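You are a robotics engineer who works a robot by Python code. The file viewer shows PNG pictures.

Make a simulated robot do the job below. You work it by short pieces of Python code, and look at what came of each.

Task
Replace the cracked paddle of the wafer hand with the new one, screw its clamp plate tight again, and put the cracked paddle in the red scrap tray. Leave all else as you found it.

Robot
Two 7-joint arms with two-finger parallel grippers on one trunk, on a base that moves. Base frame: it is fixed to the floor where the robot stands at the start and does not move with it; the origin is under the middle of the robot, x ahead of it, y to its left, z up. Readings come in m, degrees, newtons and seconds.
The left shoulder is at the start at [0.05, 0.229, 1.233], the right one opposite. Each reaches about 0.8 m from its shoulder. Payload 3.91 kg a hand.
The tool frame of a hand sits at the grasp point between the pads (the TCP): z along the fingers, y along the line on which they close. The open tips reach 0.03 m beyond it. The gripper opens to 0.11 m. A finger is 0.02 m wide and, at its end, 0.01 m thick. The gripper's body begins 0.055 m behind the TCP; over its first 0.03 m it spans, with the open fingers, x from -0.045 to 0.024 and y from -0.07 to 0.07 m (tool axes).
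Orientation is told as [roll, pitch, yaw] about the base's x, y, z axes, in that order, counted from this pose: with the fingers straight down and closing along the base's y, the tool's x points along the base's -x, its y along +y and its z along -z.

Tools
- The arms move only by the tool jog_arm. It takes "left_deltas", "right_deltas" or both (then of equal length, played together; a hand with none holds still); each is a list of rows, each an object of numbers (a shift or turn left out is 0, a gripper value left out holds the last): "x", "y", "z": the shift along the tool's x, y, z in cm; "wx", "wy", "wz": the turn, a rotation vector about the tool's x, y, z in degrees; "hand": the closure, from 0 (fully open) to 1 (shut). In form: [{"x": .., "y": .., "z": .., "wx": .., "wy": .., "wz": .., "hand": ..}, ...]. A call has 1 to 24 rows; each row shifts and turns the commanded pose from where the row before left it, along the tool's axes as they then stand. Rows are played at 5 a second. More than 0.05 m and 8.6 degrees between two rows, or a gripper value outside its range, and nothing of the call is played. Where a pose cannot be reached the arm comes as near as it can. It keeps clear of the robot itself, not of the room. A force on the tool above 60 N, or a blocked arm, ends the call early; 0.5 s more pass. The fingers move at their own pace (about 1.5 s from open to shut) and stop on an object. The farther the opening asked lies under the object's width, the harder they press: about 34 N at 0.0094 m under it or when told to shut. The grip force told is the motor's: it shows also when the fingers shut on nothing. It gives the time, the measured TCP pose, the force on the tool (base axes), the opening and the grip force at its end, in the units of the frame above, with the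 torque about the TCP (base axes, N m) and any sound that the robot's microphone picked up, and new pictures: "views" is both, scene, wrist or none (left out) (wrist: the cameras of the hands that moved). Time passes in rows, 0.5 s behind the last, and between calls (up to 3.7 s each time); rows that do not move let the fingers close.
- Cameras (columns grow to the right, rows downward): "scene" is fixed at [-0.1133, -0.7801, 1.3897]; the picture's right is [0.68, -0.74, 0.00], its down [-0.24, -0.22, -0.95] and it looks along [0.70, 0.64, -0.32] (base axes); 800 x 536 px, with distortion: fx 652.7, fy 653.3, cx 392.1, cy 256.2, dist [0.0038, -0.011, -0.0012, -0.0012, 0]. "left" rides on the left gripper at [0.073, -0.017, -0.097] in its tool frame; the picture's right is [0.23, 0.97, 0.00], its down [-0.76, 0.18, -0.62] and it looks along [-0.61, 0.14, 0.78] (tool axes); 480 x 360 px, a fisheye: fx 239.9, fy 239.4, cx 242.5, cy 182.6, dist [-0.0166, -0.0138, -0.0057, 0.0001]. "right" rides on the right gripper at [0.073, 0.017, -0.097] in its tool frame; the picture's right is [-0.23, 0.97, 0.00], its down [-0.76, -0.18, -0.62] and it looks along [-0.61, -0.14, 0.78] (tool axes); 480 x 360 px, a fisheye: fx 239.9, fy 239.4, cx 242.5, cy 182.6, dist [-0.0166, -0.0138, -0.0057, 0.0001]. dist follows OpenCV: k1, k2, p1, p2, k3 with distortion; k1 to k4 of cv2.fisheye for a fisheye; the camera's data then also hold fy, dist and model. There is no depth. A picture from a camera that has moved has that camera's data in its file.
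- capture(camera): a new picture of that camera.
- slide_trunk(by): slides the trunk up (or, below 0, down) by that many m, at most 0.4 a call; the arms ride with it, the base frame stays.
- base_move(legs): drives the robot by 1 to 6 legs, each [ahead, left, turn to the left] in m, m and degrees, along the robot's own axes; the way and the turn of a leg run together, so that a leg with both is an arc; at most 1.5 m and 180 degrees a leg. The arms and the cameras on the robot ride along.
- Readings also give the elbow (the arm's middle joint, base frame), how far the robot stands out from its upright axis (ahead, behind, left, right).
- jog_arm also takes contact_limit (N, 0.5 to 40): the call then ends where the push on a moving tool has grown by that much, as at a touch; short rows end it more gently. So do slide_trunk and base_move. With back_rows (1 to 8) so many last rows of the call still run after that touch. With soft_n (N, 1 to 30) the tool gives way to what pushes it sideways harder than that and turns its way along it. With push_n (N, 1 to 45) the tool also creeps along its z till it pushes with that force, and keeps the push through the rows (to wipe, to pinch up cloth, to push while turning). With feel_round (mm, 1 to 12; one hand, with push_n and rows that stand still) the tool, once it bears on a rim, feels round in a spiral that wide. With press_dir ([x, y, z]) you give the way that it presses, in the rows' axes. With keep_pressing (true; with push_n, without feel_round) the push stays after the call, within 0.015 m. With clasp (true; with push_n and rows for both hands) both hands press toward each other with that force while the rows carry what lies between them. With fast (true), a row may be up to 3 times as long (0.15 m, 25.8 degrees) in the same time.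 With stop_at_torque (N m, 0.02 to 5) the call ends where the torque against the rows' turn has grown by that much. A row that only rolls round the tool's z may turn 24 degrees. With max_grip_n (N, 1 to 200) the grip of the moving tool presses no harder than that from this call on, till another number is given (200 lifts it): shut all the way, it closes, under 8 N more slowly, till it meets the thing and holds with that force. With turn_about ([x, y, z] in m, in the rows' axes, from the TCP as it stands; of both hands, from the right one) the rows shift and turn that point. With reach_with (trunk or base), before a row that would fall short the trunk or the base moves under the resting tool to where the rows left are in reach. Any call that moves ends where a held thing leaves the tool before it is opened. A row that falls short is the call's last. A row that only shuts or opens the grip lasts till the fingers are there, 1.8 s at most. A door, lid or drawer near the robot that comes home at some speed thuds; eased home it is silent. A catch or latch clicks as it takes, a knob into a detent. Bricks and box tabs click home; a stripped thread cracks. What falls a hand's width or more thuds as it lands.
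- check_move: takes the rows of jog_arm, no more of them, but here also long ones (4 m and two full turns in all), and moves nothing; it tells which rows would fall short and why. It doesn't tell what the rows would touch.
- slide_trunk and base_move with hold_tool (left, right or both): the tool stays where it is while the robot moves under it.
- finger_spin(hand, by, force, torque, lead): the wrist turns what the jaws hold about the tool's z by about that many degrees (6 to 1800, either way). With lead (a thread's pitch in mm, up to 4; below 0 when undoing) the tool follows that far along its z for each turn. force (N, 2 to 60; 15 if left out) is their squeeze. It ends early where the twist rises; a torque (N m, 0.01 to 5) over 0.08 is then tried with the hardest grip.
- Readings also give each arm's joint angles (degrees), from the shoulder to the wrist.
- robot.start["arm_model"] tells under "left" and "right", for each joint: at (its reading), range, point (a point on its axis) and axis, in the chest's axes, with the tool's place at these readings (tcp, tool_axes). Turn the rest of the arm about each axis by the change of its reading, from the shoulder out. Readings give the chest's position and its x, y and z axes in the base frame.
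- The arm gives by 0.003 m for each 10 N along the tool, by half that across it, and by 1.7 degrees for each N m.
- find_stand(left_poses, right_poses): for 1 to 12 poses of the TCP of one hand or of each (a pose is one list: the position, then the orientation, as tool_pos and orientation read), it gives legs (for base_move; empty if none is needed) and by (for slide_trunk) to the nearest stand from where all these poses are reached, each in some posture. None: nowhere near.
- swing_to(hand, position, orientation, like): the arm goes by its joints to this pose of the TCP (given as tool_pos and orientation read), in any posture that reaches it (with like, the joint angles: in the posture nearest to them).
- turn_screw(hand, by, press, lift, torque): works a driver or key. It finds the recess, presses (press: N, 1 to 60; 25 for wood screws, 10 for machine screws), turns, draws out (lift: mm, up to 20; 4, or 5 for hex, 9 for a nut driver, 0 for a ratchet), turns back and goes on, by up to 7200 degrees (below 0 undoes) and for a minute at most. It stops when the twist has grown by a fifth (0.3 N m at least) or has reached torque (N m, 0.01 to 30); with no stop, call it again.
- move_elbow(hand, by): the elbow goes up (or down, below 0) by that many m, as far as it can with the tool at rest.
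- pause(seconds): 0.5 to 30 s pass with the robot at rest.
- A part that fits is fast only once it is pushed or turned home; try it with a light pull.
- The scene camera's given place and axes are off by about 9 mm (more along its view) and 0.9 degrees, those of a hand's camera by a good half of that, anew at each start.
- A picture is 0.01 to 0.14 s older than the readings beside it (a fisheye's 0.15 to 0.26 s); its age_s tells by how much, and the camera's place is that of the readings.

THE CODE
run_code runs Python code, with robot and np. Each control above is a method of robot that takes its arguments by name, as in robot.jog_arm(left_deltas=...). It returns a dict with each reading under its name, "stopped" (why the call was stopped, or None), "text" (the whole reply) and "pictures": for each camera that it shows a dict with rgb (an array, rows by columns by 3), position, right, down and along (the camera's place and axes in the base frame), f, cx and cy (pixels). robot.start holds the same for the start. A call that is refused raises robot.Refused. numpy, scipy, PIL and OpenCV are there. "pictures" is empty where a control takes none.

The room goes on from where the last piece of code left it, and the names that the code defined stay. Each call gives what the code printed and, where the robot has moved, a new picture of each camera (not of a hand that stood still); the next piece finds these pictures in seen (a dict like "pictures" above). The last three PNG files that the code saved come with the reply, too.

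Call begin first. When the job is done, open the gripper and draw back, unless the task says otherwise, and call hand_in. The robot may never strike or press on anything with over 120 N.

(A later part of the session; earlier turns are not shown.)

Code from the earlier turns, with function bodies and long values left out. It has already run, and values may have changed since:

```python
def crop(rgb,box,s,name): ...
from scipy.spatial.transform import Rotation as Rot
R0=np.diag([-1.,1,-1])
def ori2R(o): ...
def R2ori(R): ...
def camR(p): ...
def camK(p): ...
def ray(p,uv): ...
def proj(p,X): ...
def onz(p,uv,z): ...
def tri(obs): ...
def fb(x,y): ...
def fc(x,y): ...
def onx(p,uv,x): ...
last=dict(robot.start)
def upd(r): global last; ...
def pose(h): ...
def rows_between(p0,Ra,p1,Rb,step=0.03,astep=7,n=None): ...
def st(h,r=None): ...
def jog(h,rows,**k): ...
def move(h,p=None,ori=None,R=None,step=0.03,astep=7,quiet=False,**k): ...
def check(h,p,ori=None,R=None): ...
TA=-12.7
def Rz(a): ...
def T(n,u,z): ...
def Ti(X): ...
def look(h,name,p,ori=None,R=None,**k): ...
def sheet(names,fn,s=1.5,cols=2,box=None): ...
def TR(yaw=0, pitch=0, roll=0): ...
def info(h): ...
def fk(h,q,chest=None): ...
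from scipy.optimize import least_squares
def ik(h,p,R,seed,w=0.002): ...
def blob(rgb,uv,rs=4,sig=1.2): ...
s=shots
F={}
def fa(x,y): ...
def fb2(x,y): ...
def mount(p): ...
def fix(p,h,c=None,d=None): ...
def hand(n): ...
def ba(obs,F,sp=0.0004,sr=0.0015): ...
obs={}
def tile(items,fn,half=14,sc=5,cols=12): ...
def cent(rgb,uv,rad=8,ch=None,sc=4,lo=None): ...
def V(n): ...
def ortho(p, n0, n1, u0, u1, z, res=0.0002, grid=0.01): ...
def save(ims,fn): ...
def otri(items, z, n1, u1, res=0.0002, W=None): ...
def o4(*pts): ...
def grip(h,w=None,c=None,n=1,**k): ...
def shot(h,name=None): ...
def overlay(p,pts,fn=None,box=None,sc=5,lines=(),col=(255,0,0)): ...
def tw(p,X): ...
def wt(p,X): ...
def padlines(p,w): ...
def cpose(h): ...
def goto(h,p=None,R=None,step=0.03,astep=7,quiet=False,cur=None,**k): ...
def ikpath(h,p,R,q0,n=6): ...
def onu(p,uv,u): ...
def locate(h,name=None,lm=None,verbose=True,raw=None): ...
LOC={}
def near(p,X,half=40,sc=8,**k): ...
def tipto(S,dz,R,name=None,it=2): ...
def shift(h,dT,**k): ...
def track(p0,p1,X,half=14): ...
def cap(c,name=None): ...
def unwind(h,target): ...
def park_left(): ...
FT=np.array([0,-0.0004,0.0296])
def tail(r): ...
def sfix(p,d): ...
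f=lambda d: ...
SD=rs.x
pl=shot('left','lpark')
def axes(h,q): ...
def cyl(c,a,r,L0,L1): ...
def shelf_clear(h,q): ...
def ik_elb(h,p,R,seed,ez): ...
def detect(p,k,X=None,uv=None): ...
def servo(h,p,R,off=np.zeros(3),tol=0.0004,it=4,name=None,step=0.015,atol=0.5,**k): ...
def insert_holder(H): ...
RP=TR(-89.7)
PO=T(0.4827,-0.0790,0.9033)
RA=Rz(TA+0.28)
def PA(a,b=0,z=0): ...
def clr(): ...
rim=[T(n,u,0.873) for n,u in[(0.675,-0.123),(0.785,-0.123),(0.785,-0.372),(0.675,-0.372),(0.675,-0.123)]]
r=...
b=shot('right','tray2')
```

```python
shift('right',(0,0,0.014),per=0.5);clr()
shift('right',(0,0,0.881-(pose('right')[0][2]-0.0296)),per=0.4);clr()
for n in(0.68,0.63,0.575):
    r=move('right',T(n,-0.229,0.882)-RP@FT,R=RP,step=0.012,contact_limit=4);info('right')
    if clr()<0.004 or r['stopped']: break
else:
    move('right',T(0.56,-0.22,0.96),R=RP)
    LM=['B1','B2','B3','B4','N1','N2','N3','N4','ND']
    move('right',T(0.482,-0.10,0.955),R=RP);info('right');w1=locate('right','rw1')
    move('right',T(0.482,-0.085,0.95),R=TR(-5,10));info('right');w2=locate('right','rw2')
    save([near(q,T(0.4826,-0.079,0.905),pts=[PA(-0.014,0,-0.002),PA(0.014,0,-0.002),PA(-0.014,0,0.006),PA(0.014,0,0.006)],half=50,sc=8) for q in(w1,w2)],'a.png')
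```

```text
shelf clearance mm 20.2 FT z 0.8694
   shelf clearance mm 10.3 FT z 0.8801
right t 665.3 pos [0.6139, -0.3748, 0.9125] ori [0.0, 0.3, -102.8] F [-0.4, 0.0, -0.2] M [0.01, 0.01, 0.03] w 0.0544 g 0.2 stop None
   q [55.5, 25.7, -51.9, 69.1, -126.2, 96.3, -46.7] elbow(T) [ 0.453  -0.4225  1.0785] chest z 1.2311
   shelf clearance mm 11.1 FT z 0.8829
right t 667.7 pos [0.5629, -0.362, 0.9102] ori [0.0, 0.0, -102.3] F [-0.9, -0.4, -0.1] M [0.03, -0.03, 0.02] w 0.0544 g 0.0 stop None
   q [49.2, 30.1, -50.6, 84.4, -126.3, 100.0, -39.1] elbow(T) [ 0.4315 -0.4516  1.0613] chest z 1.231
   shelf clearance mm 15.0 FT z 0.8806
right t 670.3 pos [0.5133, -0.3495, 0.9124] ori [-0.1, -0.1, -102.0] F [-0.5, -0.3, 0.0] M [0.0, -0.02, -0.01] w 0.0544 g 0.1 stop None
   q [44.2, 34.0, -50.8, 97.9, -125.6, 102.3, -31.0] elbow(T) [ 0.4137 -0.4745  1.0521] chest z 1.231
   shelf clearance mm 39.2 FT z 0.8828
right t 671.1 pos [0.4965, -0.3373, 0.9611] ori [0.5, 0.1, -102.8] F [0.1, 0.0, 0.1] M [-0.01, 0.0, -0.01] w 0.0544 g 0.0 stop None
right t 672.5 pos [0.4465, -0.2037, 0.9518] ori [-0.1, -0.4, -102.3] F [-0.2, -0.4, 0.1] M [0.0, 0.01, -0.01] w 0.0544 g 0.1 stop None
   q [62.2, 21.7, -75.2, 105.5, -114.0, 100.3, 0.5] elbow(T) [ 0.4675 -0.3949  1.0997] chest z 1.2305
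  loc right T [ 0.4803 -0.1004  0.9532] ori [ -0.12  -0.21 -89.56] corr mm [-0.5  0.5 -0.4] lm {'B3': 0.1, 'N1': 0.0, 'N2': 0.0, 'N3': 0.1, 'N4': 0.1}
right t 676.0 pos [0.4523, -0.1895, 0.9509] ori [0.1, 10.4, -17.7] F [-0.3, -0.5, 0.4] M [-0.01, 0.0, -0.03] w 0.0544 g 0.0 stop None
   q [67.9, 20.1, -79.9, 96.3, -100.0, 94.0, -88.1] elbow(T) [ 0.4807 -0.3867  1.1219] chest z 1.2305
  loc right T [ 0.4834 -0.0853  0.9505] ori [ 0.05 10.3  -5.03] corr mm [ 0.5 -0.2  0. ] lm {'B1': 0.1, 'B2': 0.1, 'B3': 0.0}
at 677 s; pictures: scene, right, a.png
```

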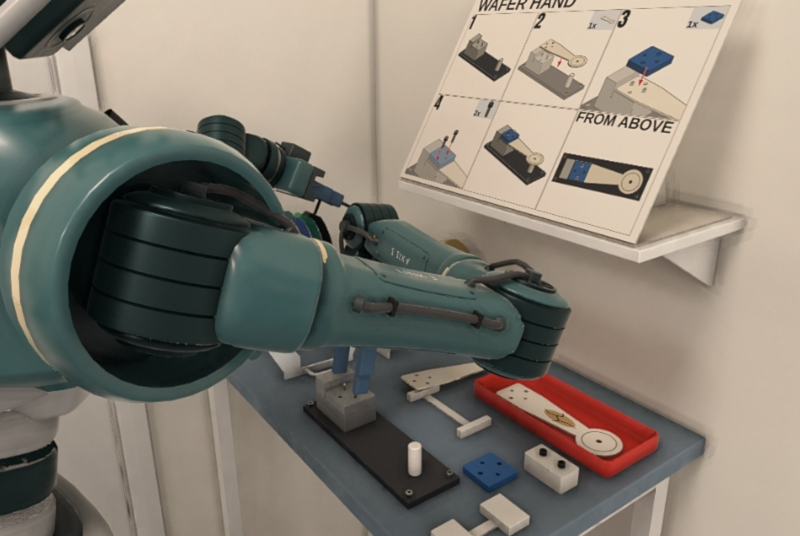

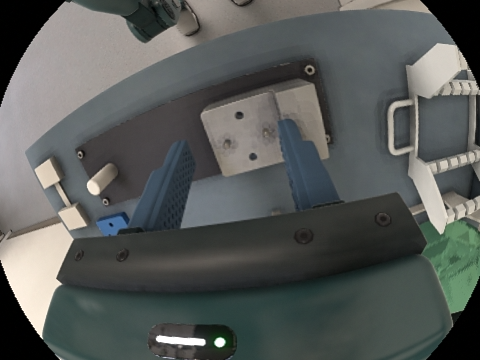

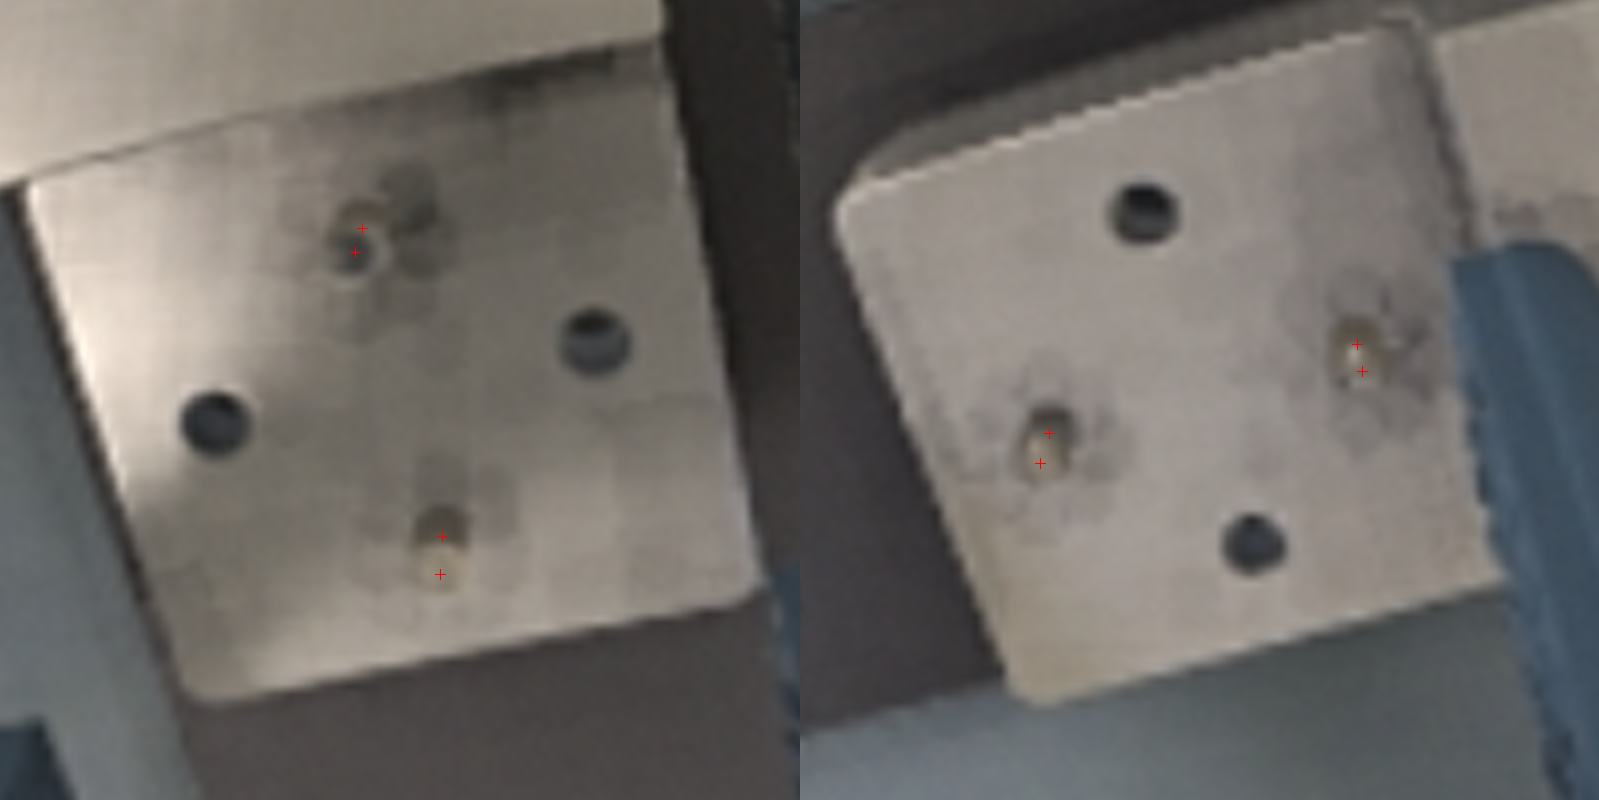

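```python
print(last['text'])
scn=sfix(cap('scene'),SD)
save([ortho(scn,0.42,0.80,-0.40,-0.0,0.86,0.0005,0.02),ortho(shot('right') if False else fix(s['tray2'],'right'),0.42,0.80,-0.40,-0.0,0.86,0.0005,0.02)],'a.png')
move('right',T(0.53,-0.15,0.98),R=TR(0))
move('right',T(0.57,-0.26,0.96),R=TR(0));info('right')
pv=locate('right','rplate',lm=['B1','B2','N1','N2','N3','N4','Dh'])
save(ortho(pv,0.49,0.66,-0.36,-0.17,0.86,0.0002,0.01),'b.png')
```

```text
time_s: 676.6
left_tool_pos: [0.5511, -0.0364, 1.1447]
left_orientation: [-0.1, -60.1, -4.3]
left_ft_force: [1.4, 0.0, 0.3]
left_mean force: [0.31, 0.08, -0.46]
left_moment: [-0.01, 0.01, 0.02]
left_width: 0.0042
left_grasp_force: 34.0
left_joint angles: [55.9, 36.1, -51.5, 129.9, -160.0, 94.3, -121.4]
left_elbow: [0.3284, 0.2334, 1.0949]
right_tool_pos: [0.4524, -0.1893, 0.9509]
right_orientation: [0.1, 10.3, -17.7]
right_ft_force: [0.8, -0.7, -0.5]
right_mean force: [-0.12, -0.28, 0.25]
right_moment: [0.02, 0.01, 0.03]
right_width: 0.0544
right_grasp_force: 0.1
right_joint angles: [67.9, 20.1, -79.9, 96.4, -100.1, 93.9, -87.9]
right_elbow: [0.3839, -0.4829, 1.1219]
trunk travel left (down, up): [-0.452, 0.051]
robot x, y, heading: [0.0552, -0.1638, -0.1]
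stands out: [0.527, 0.295, 0.47, 0.377]
chest position: [0.0544, -0.164, 1.2305]
chest axes: [[1.0, -0.0015, 0.0], [0.0015, 1.0, 0.0], [0.0, 0.0, 1.0]]
right t 677.7 pos [0.4851, -0.2653, 0.9798] ori [0.1, 0.1, -12.9] F [0.7, 0.3, -0.3] M [0.01, 0.0, 0.03] w 0.0544 g 0.2 stop None
right t 678.9 pos [0.4979, -0.3773, 0.9606] ori [0.0, -0.1, -12.4] F [-0.7, -0.6, 0.7] M [0.0, 0.01, 0.02] w 0.0544 g 0.0 stop None
   q [69.7, 48.5, -78.9, 105.6, -104.1, 89.5, -111.9] elbow(T) [ 0.4393 -0.5284  1.1572] chest z 1.2305
  loc right T [ 0.568  -0.2572  0.9606] ori [-0.11 -0.16  0.25] corr mm [-0.3  0.4  0.1] lm {'B2': 0.1, 'N1': 0.1, 'N2': 0.0, 'N3': 0.3, 'N4': 0.1}
at 679 s; pictures: scene, right, a.png, b.png
```

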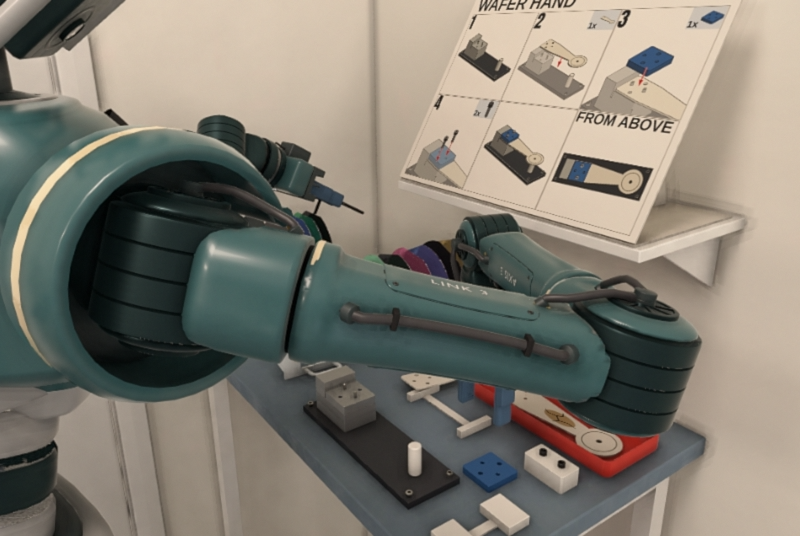

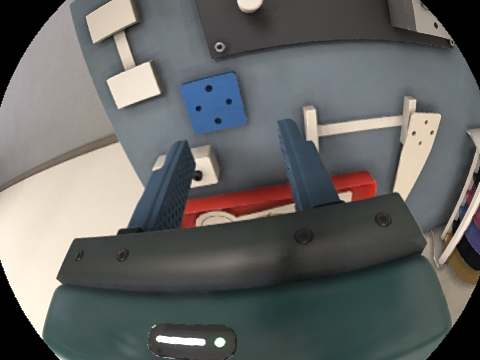

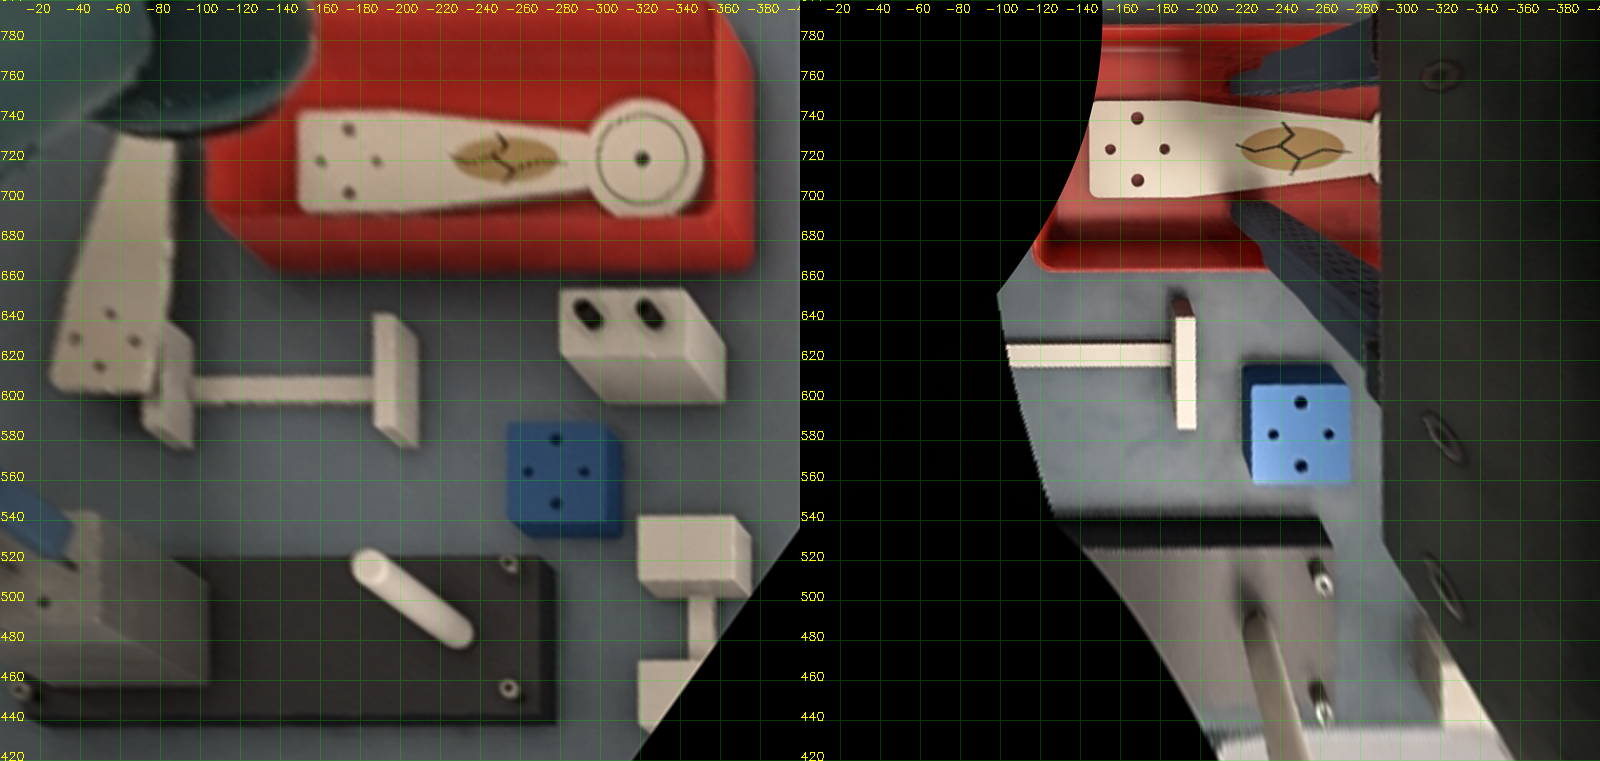

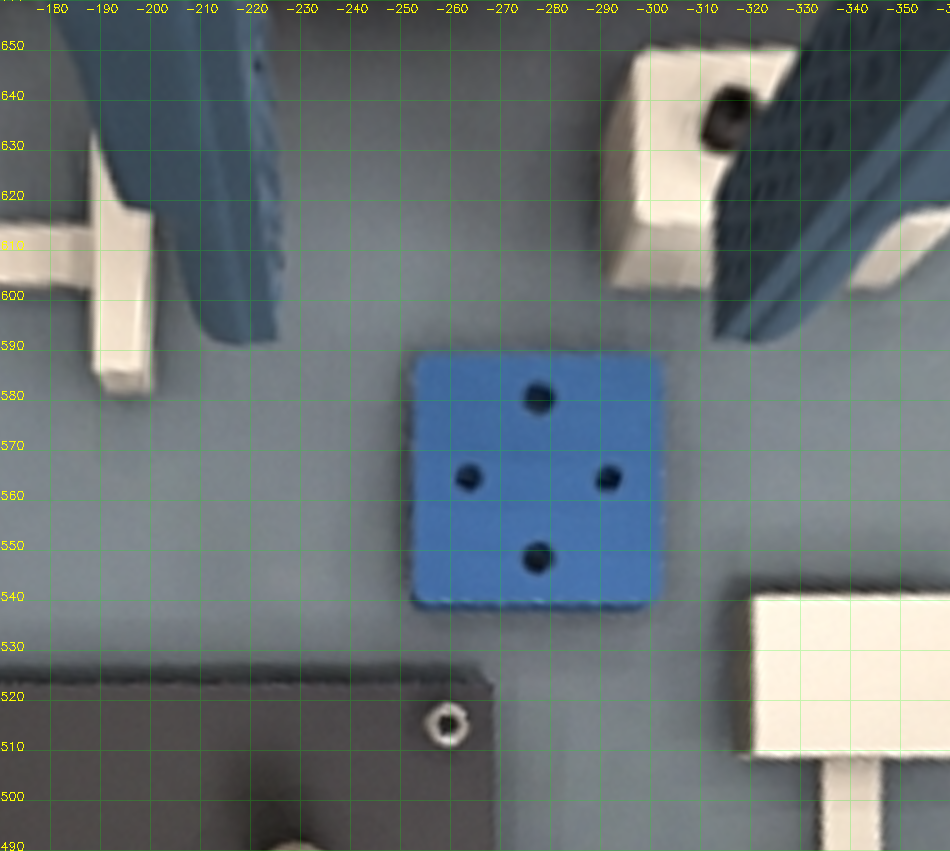

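```python
def onn(p,uv,n):
    d=Ti(ray(p,uv));o=Ti(p['position']);return o+d*(n-o[0])/d[0]
wb=onn(pl,(100+450/7,80+80/7),0.863);print('bracket foot',wb,'front',onu(pl,(100+290/7,80+412/7),wb[1]))
LM=['B1','B2','B3','B4','N1','N2','N3','N4','ND']
move('right',T(0.57,-0.12,0.95),R=TR(0));
upd(robot.move_elbow(hand='right',by=1.05-last['right_elbow'][2]));info('right')
move('right',T(0.62,-0.065,0.925),R=TR(-5,-5),step=0.015);info('right');clr()
n1=locate('right','rx1')
move('right',T(0.60,-0.065,0.915),R=TR(-50,0),step=0.015);info('right');clr()
n2=locate('right','rx2')
move('right',T(0.60,-0.065,0.915),R=TR(35,0),step=0.015);info('right');clr()
n3=locate('right','rx3')
move('right',T(0.60,-0.065,0.915),R=TR(-5,0),step=0.015)
save([near(q,F['N2'],pts=[F[k] for k in('N1','N2','N3','N4')],half=75,sc=4) for q in(n1,n2,n3)],'a.png')
```

```text
bracket foot [0.863  0.0071 1.0588] front [0.7191 0.0071 1.1435]
right t 680.9 pos [0.5298, -0.2428, 0.9487] ori [0.0, 0.0, -12.7] F [-0.5, 0.3, 0.0] M [0.01, -0.01, 0.02] w 0.0544 g 0.0 stop None
   q [51.2, 16.4, -52.9, 89.7, -129.6, 108.8, -113.5] elbow(T) [ 0.4442 -0.3792  1.0548] chest z 1.2329
right t 683.8 pos [0.5916, -0.1979, 0.9236] ori [-0.2, -4.7, -17.9] F [0.2, -0.5, -0.9] M [0.01, 0.01, 0.0] w 0.0544 g 0.0 stop None
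   q [60.0, 7.4, -62.8, 68.6, -130.7, 96.2, -111.3] elbow(T) [ 0.4599 -0.3234  1.0864] chest z 1.2322
   shelf clearance mm 8.6 FT z 0.894
  loc right T [ 0.6214 -0.0635  0.924 ] ori [-0.05 -4.72 -5.29] corr mm [-0.5  0.4 -0.3] lm {'B2': 0.1, 'N1': 0.1, 'N2': 0.1, 'N3': 0.2, 'N4': 0.0}
right t 686.1 pos [0.5715, -0.1969, 0.9142] ori [0.4, -0.2, -62.7] F [-0.5, -0.5, -0.7] M [0.05, 0.01, 0.04] w 0.0544 g 0.1 stop None
   q [55.2, 7.0, -57.6, 71.1, -132.4, 99.8, -67.5] elbow(T) [ 0.4479 -0.3228  1.0631] chest z 1.2337
   shelf clearance mm 18.9 FT z 0.8846
  loc right T [ 0.6001 -0.0663  0.916 ] ori [  0.74   0.15 -49.78] corr mm [0.2 0.  0.1] lm {'B1': 0.3, 'B4': 0.3, 'N1': 0.1, 'N3': 0.1}
right t 689.7 pos [0.569, -0.1941, 0.9159] ori [-0.1, 0.0, 22.2] F [-0.2, 0.4, 0.4] M [0.03, -0.02, 0.02] w 0.0544 g 0.1 stop None
   q [62.7, 10.2, -70.1, 70.8, -120.2, 93.7, -147.4] elbow(T) [ 0.4692 -0.3367  1.097 ] chest z 1.2325
   shelf clearance mm 17.9 FT z 0.8863
  loc right T [ 0.598  -0.0653  0.9166] ori [-0.03  0.03 34.75] corr mm [-0.1  0.1  0.8] lm {'B4': 0.1, 'N1': 0.3, 'N2': 0.3, 'N3': 0.3, 'N4': 0.1}
right t 691.9 pos [0.5725, -0.1937, 0.9168] ori [0.0, 0.2, -17.7] F [-0.1, 0.7, -0.3] M [-0.01, -0.01, -0.02] w 0.0544 g 0.1 stop None
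at 692 s; pictures: scene, right, a.png
```

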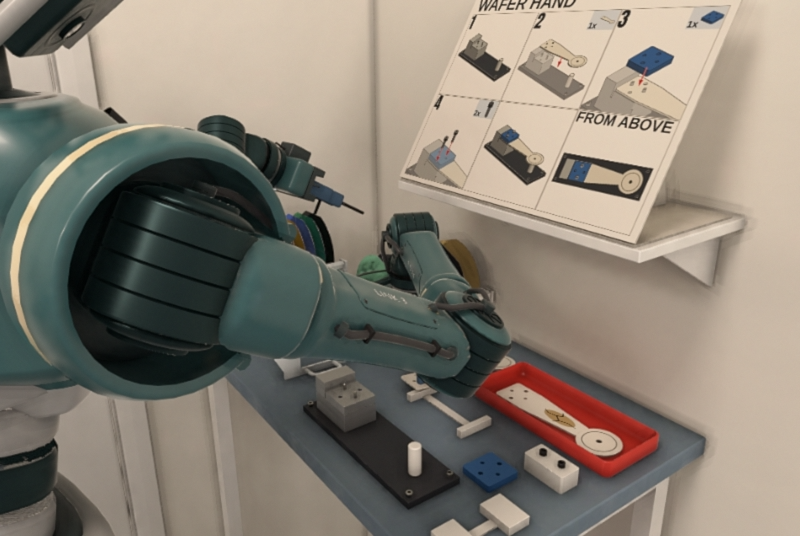

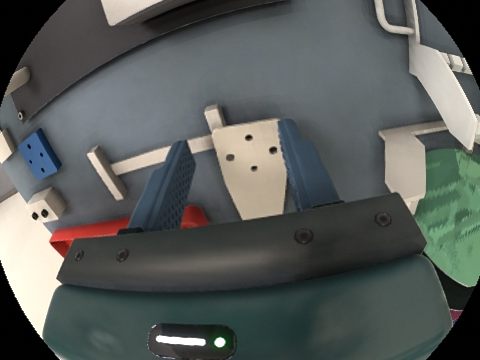

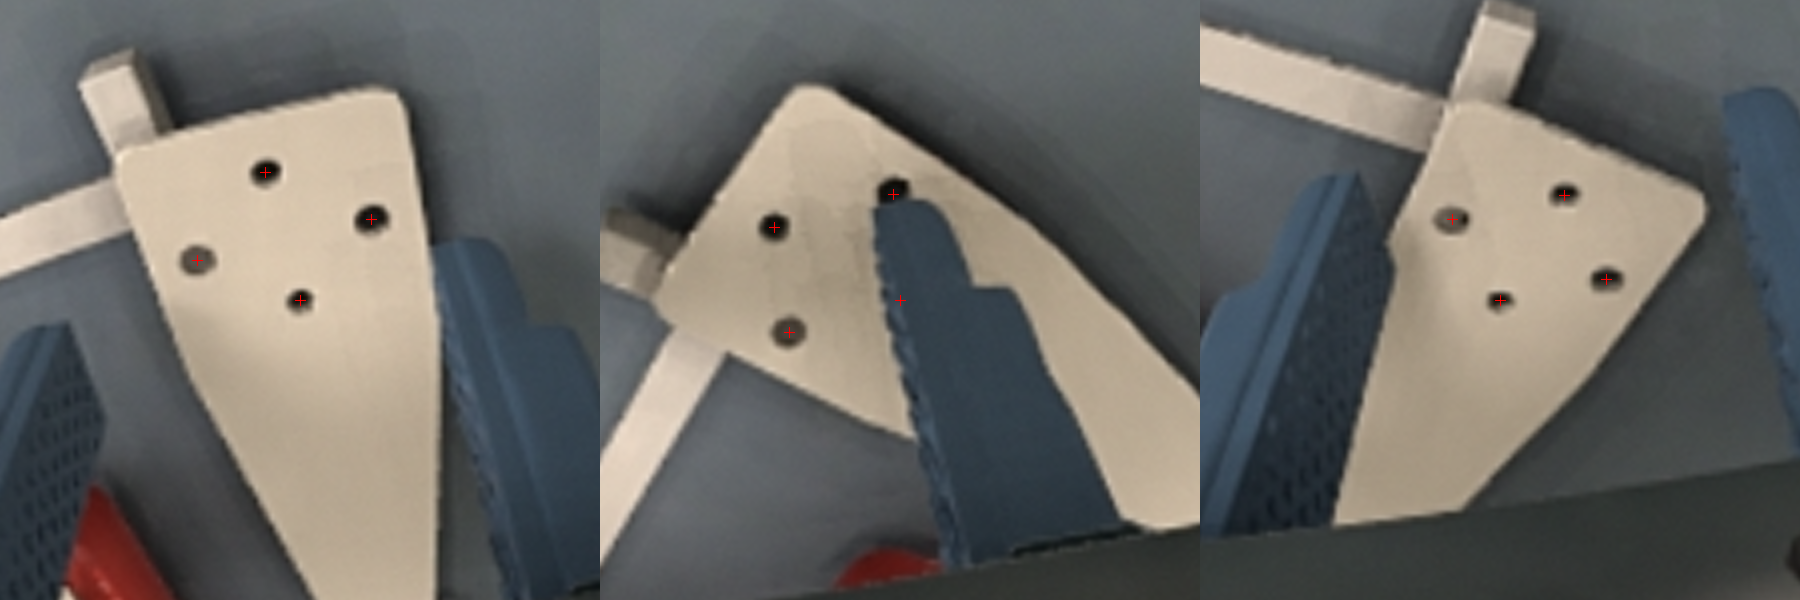

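```python
PMOD={'N1':(-0.014,0),'N2':(0.014,0),'N3':(0,-0.016),'N4':(0,0.016),'ND':(0.148,0)}   # x toward the disc, y left, z up
ob=[(V(n),k,uv) for (n,k),uv in obs.items() if k in PMOD]
for nm in('rt1','rt2','rt3','rx1','rx2','rx3','plate_grip','plate_up','rv1','rw1'):
    ob+=[(LOC[nm],k,uv) for k,uv in LOC[nm]['obs'].items() if k in PMOD]
def ppt(x,k): return x[:3]+Rz(TA)@Rot.from_euler('xyz',x[3:]).as_matrix()@np.r_[PMOD[k],0]
rs=least_squares(lambda x:np.concatenate([proj(p,ppt(x,k))-uv for p,k,uv in ob])/0.25,np.r_[T(0.624,-0.06,0.865),0,0.06,-0.09],loss='soft_l1',x_scale=1e-3)
NO=rs.x[:3];NR=Rz(TA)@Rot.from_euler('xyz',rs.x[3:]).as_matrix();print(Ti(NO),np.degrees(rs.x[3:]),np.sqrt(np.mean(rs.fun**2))*.25)
RG=NR@R0; GA=0.052
gp=NO+NR@np.array([GA,0,-0.0068]);print('grip',Ti(gp))
for dz in(0.016,0):
    q,e=ik_elb('right',gp+[0,0,dz]-RG@FT,RG,last['right_joint angles'],1.09);print(np.round(q),e,shelf_clear('right',q),Ti(fk('right',q)[2][5]))
grip('right',0.058)
move('right',gp+T(-0.05,0.0045,0.02)-RG@FT,R=RG,step=0.01);info('right');clr()
upd(robot.move_elbow(hand='right',by=-0.04));info('right')
move('right',gp+T(0,0,0.016)-RG@FT,R=RG,step=0.01,contact_limit=3);info('right');clr()
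LM=['N1','N2','N3','N4']
b=locate('right');print(Ti(tw(b,FT)-gp)*1000)
overlay(b,[F[k] for k in LM]+[gp],'a.png',(100,0,400,230),4,padlines(b,last['right_width']))
```

```text
[ 0.6242 -0.0597  0.8652] [-3.4152  3.6347 -5.4006] 0.10683467860795592
grip [ 0.6754 -0.065   0.8552]
[  64.  -14.  -25.   24. -164.   93. -140.] 0.03069076603292945 0.015506391841979106 [ 0.6903 -0.0531  1.0899]
[  65.  -15.  -24.   19. -164.   89. -140.] 0.055592013544832 0.027565625455355076 [ 0.69   -0.0533  1.074 ]
right t 692.5 pos [0.5724, -0.1942, 0.9167] ori [0.0, 0.2, -17.7] F [0.0, 0.6, -0.4] M [0.05, -0.03, -0.02] w 0.0581 g 0.1 stop None
right t 693.7 pos [0.5977, -0.1954, 0.9043] ori [-3.4, 3.8, -17.9] F [-0.7, 0.6, -0.2] M [0.0, 0.01, -0.02] w 0.0581 g 0.1 stop None
   q [63.7, 1.9, -65.6, 51.9, -122.9, 95.2, -118.2] elbow(T) [ 0.4649 -0.288   1.0987] chest z 1.233
   shelf clearance mm 21.4 FT z 0.8747
   q [53.9, -5.6, -39.6, 51.9, -150.4, 103.9, -127.6] elbow(T) [ 0.4306 -0.2641  1.0622] chest z 1.233
right t 697.2 pos [0.6487, -0.2109, 0.8994] ori [-3.5, 3.6, -18.0] F [-0.1, 0.1, 0.3] M [0.01, -0.03, 0.01] w 0.0581 g 0.0 stop None
   q [67.6, -10.9, -44.9, 21.5, -143.0, 90.0, -136.6] elbow(T) [ 0.4525 -0.2286  1.1293] chest z 1.2329
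   shelf clearance mm 14.7 FT z 0.8698
  loc right T [ 0.6789 -0.0637  0.8997] ori [-3.59  3.41 -5.24] corr mm [ 0.1 -0.6 -0.4] lm {'N1': 0.1, 'N2': 0.1, 'N3': 0.4, 'N4': 0.1}
[ 1.5684 -0.8554 15.1175]
at 698 s; pictures: scene, right, a.png
```

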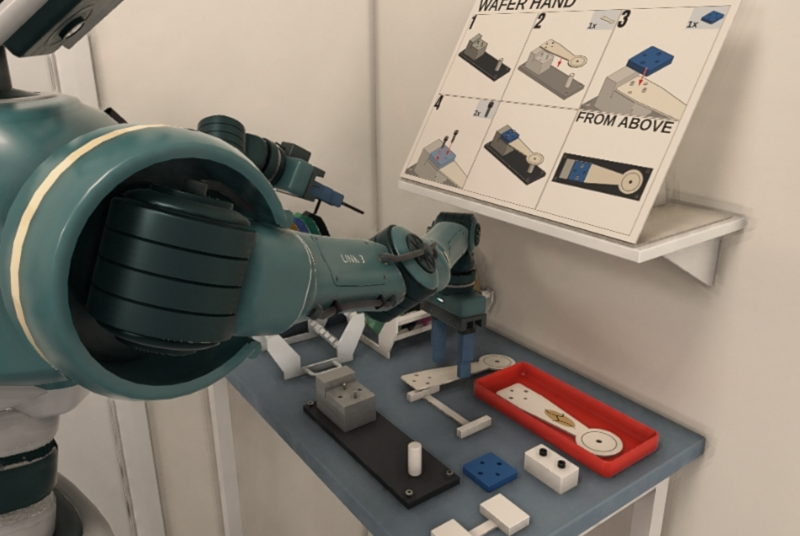

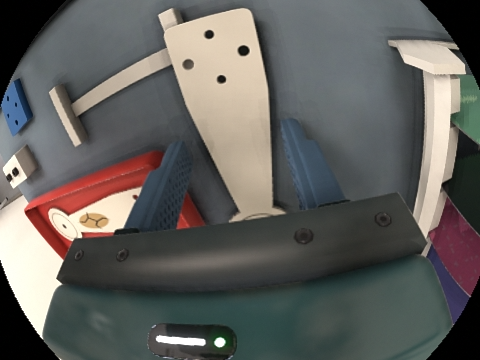

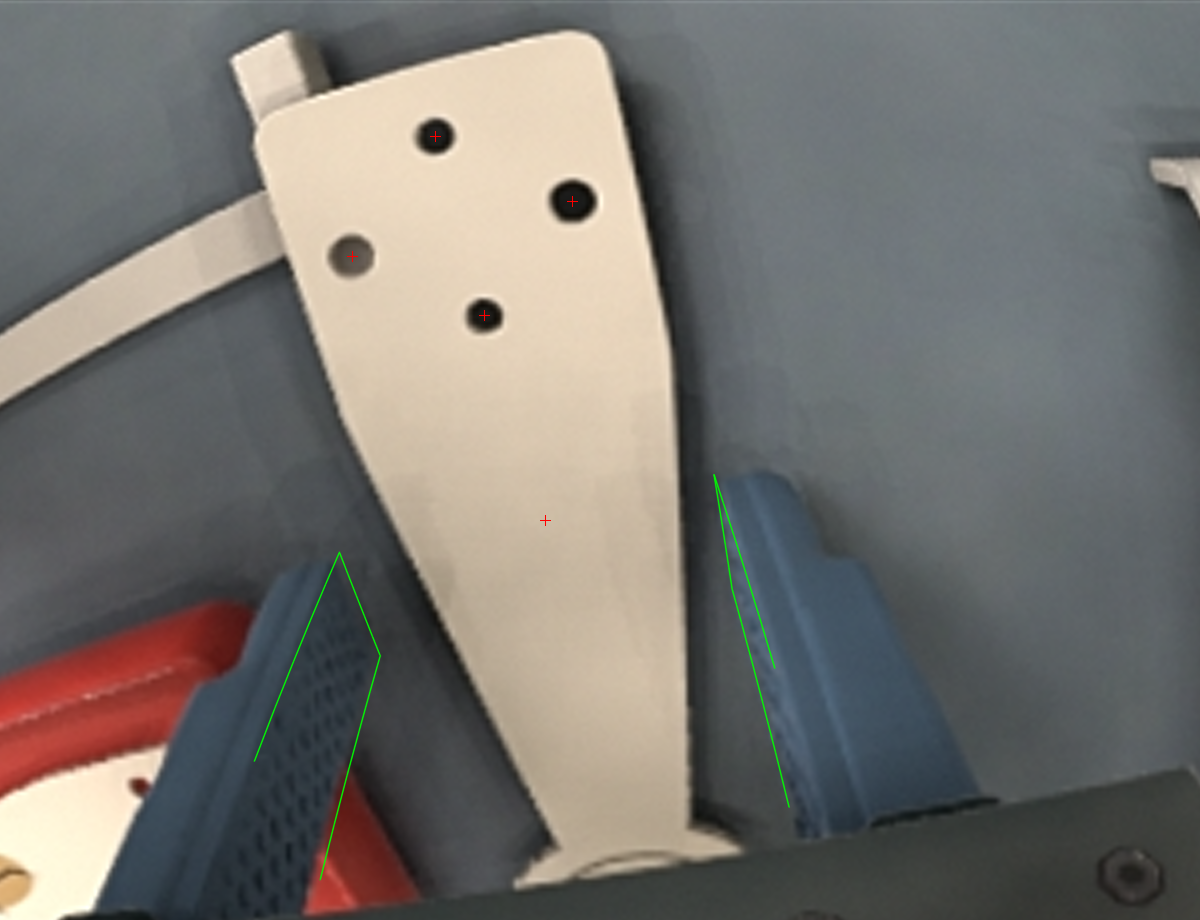

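```python
GA=0.051; gp=NO+NR@np.array([GA,0,-0.0068])
e=Ti(tw(b,FT)-gp)
r=shift('right',(-e[0],-e[1],-e[2]+0.001),per=0.15,contact_limit=3);st('right');info('right')
b=servo('right',gp,RG,FT,tol=0.0006,it=2,atol=0.8)
grip('right',0.050)
b=locate('right');print(NR.T@(tw(b,FT)-gp)*1000)
grip('right',c=1.0,n=3,max_grip_n=20)
b=shot('right','new_grip');st('right')
overlay(b,[F[k] for k in LM]+[gp],'a.png',(100,0,400,230),4)
```

```text
right t 700.1 pos [0.647, -0.2097, 0.8852] ori [-3.6, 3.4, -17.9] F [0.0, -0.2, 0.0] M [-0.02, 0.0, -0.02] w 0.0581 g 0.3 stop None
   q [67.1, -11.7, -45.4, 19.4, -143.1, 87.7, -137.0] elbow(T) [ 0.4502 -0.2245  1.1296] chest z 1.2329
   it 0 [-0.08 -0.3   1.06] [-0.19 -0.22  0.2 ] ['N1', 'N2', 'N3', 'N4']
right t 700.8 pos [0.6471, -0.21, 0.8852] ori [-3.6, 3.4, -17.9] F [-1.1, 0.3, -0.3] M [0.03, 0.05, -0.02] w 0.0581 g 0.0 stop None
right t 701.5 pos [0.6461, -0.2095, 0.8843] ori [-3.7, 3.4, -18.0] F [0.1, -0.2, 0.5] M [0.01, 0.0, -0.02] w 0.0502 g 0.1 stop None
  loc right T [ 0.676  -0.0626  0.8848] ori [-3.6   3.49 -5.2 ] corr mm [-0.3 -0.1  0.1] lm {'N1': 0.2, 'N2': 0.0, 'N3': 0.1, 'N4': 0.0}
[-0.4393  0.1029  0.1156]
right t 703.4 pos [0.6462, -0.2093, 0.8843] ori [-3.6, 3.4, -17.9] F [0.1, -0.3, -0.6] M [-0.03, 0.01, -0.03] w 0.0452 g 17.9 stop None
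right t 704.0 pos [0.6462, -0.2093, 0.8843] ori [-3.6, 3.4, -17.9] F [0.6, 0.6, -0.7] M [0.05, 0.02, -0.03] w 0.0452 g 17.6 stop None
at 704 s; pictures: scene, right, a.png
```

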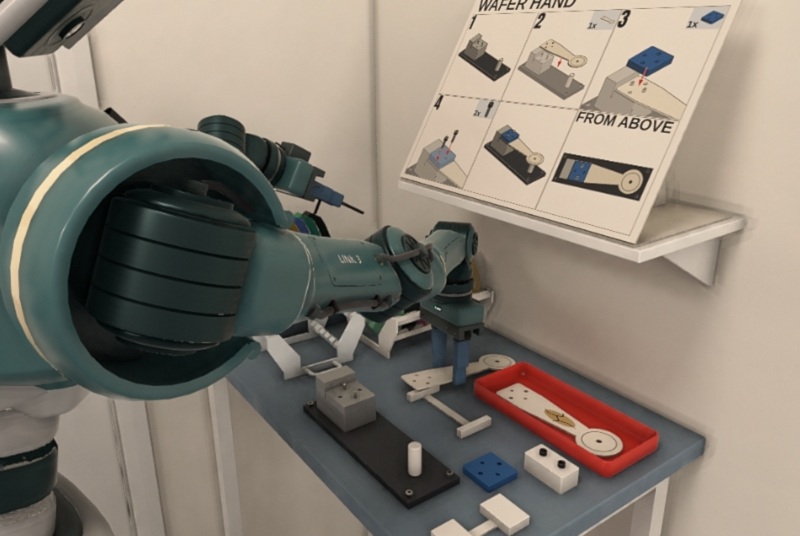

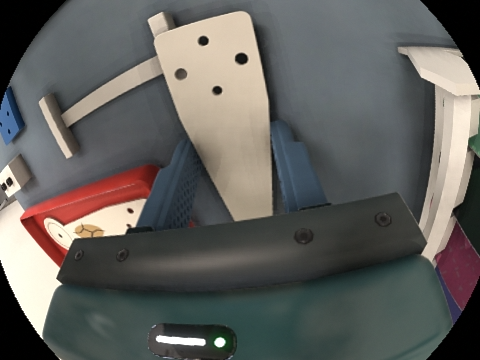

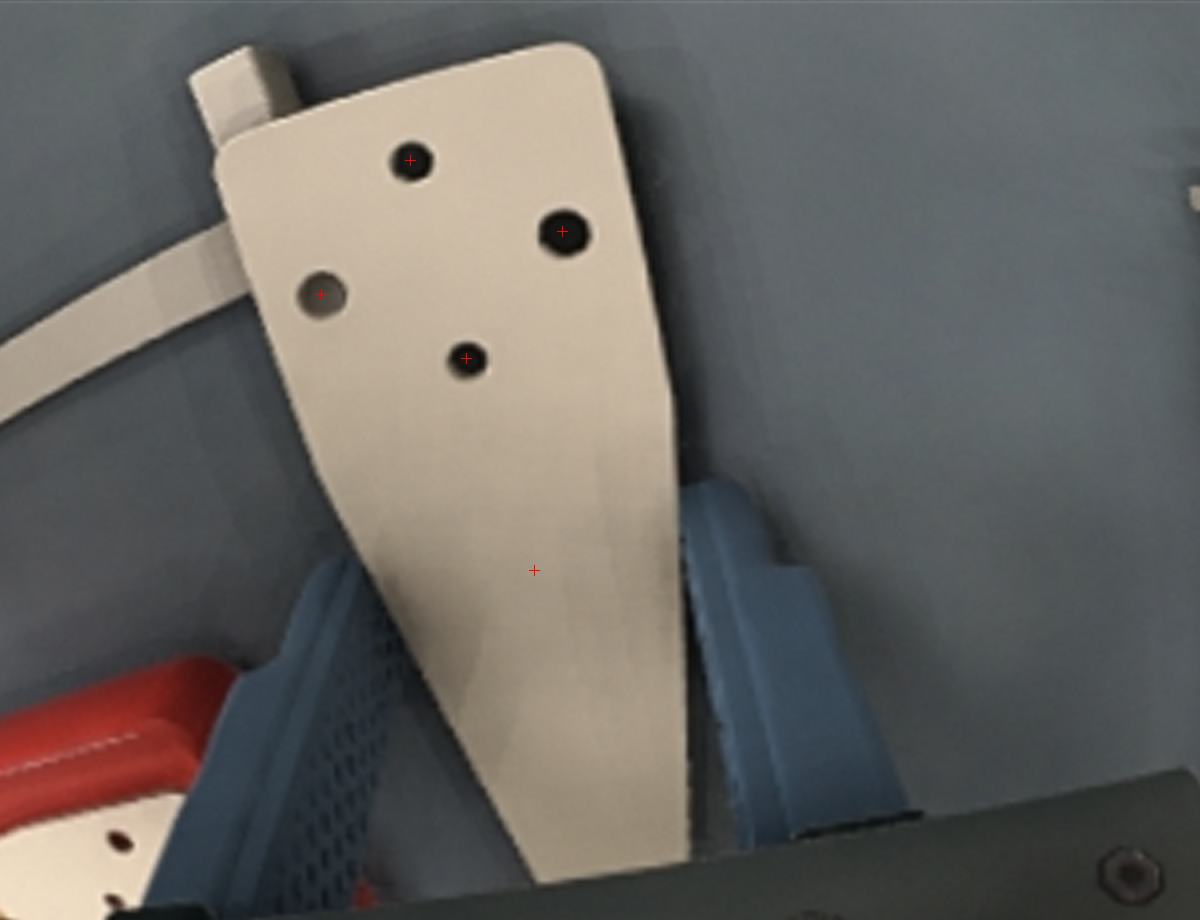

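```python
b0=locate('right',verbose=False)
nm_=wt(b0,np.array([F[k] for k in('N1','N2','N3','N4')]))
r=shift('right',(-0.002,0,0.014),per=0.2,contact_limit=5);st('right');clr()
r=move('right',T(0.645,-0.063,0.877)-TR(-5,0)@FT,R=TR(-5,0),step=0.008,astep=1.5,contact_limit=4);clr()
r=move('right',T(0.607,-0.063,0.887)-TR(-5,-7)@FT,R=TR(-5,-7),step=0.008,astep=2,contact_limit=4);clr();info('right')
b=shot('right')
overlay(b,tw(b,nm_),'a.png',(100,0,400,230),4)
```

```text
right t 706.0 pos [0.6435, -0.2096, 0.8986] ori [-3.7, 3.5, -18.0] F [-0.4, -0.3, -1.0] M [0.02, 0.05, 0.02] w 0.0452 g 17.6 stop None
   shelf clearance mm 15.6 FT z 0.869
right t 707.7 pos [0.6156, -0.2018, 0.9078] ori [0.2, 0.1, -17.8] F [-0.3, 0.4, -0.9] M [0.01, 0.06, -0.03] w 0.0452 g 17.8 stop None
   shelf clearance mm 16.8 FT z 0.8782
right t 709.8 pos [0.5753, -0.1922, 0.9164] ori [-0.3, -7.0, -17.7] F [-1.0, -0.6, -1.2] M [-0.02, 0.03, -0.01] w 0.0452 g 17.7 stop None
   shelf clearance mm 34.1 FT z 0.8868
   q [55.8, 7.7, -61.0, 74.5, -136.2, 98.1, -109.1] elbow(T) [ 0.4502 -0.3228  1.0658] chest z 1.2327
at 710 s; pictures: scene, right, a.png
```

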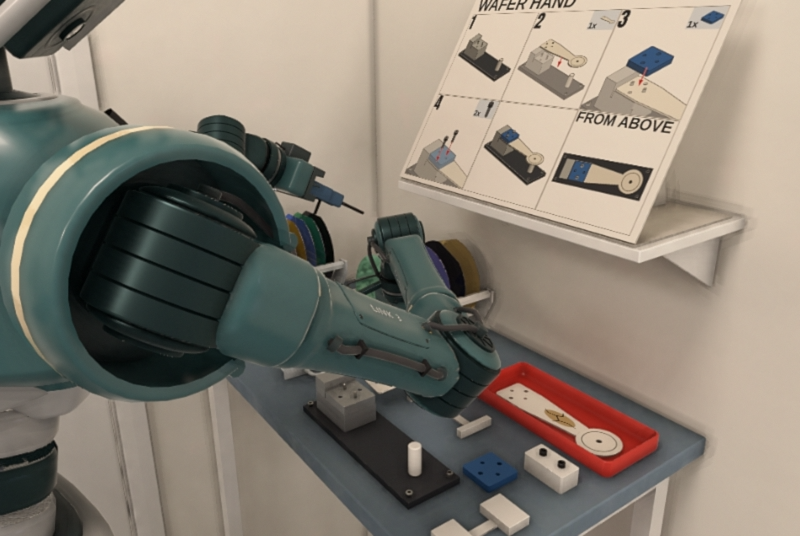

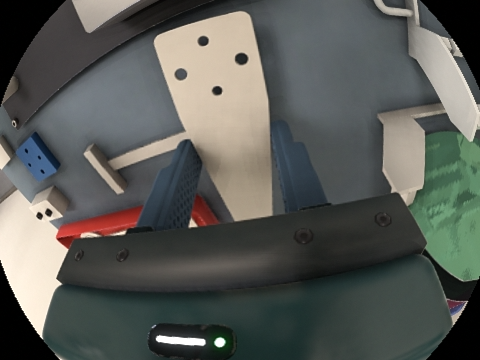

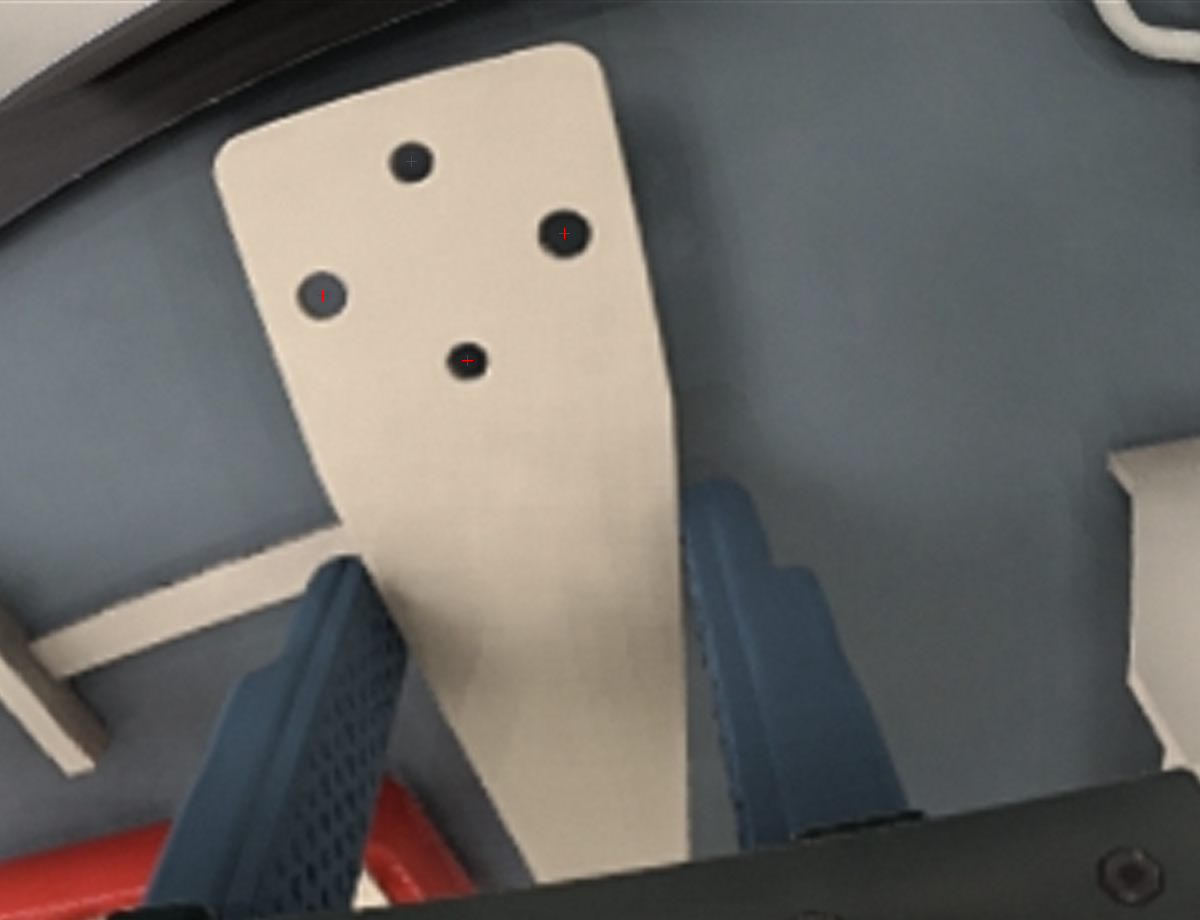

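```python
pO=wt(b0,NO); pR=b0['R'].T@NR      # paddle in tool frame
print(pO,Rot.from_matrix(pR@R0.T).as_euler('xyz',degrees=True))
SEATR=RA@Rz(-90)
def hand_for(O,Rp):
    R=Rp@pR.T; return O-R@pO,R
move('right',T(0.60,-0.07,0.94)-TR(-5,-7)@FT,R=TR(-5,-7),step=0.012);clr()
move('right',T(0.55,-0.11,0.945)-TR(-45,-2)@FT,R=TR(-45,-2),step=0.015,astep=5);clr()
p,R=hand_for(PO+[0,0,0.035]+RA@np.array([0,0.025,0]),SEATR)
move('right',p,R=R,step=0.015,astep=5);info('right')
LM=['B1','B2','B3','B4']
b=locate('right','rz1')
wall=[PA(-0.0265,-0.0255,0.0097),PA(-0.0265,0.0255,0.0097),PA(-0.052,0.0255,0.0097),PA(-0.052,-0.0255,0.0097),PA(-0.0265,-0.0255,0.0097)]
overlay(b,list(tw(b,nm_))+[F['B3'],F['B4']],'a.png',(100,0,440,230),4,[wall])
```

```text
[ 0.0505 -0.0002  0.0227] [-0.1959  0.1608  0.2097]
right t 711.8 pos [0.5656, -0.2007, 0.9703] ori [0.0, -7.0, -17.9] F [0.7, -0.6, -0.4] M [0.04, 0.04, 0.01] w 0.0452 g 18.1 stop None
   shelf clearance mm 33.6 FT z 0.9407
right t 714.1 pos [0.5139, -0.2274, 0.9743] ori [0.2, -1.8, -57.4] F [0.6, 0.8, 0.0] M [0.05, 0.0, 0.0] w 0.0452 g 18.1 stop None
   shelf clearance mm 65.0 FT z 0.9447
right t 716.2 pos [0.4474, -0.2072, 0.9603] ori [0.1, -0.4, -102.0] F [-0.5, 0.9, -0.8] M [-0.01, 0.0, 0.01] w 0.0452 g 17.8 stop None
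   q [64.5, 22.4, -76.2, 106.3, -111.8, 99.9, 1.1] elbow(T) [ 0.4718 -0.4016  1.1106] chest z 1.2305
  loc right T [ 0.4817 -0.1034  0.9599] ori [  0.03  -0.36 -89.22] corr mm [ 0.3 -0.1 -0.1] lm {'B3': 0.0}
at 717 s; pictures: scene, right, a.png
```

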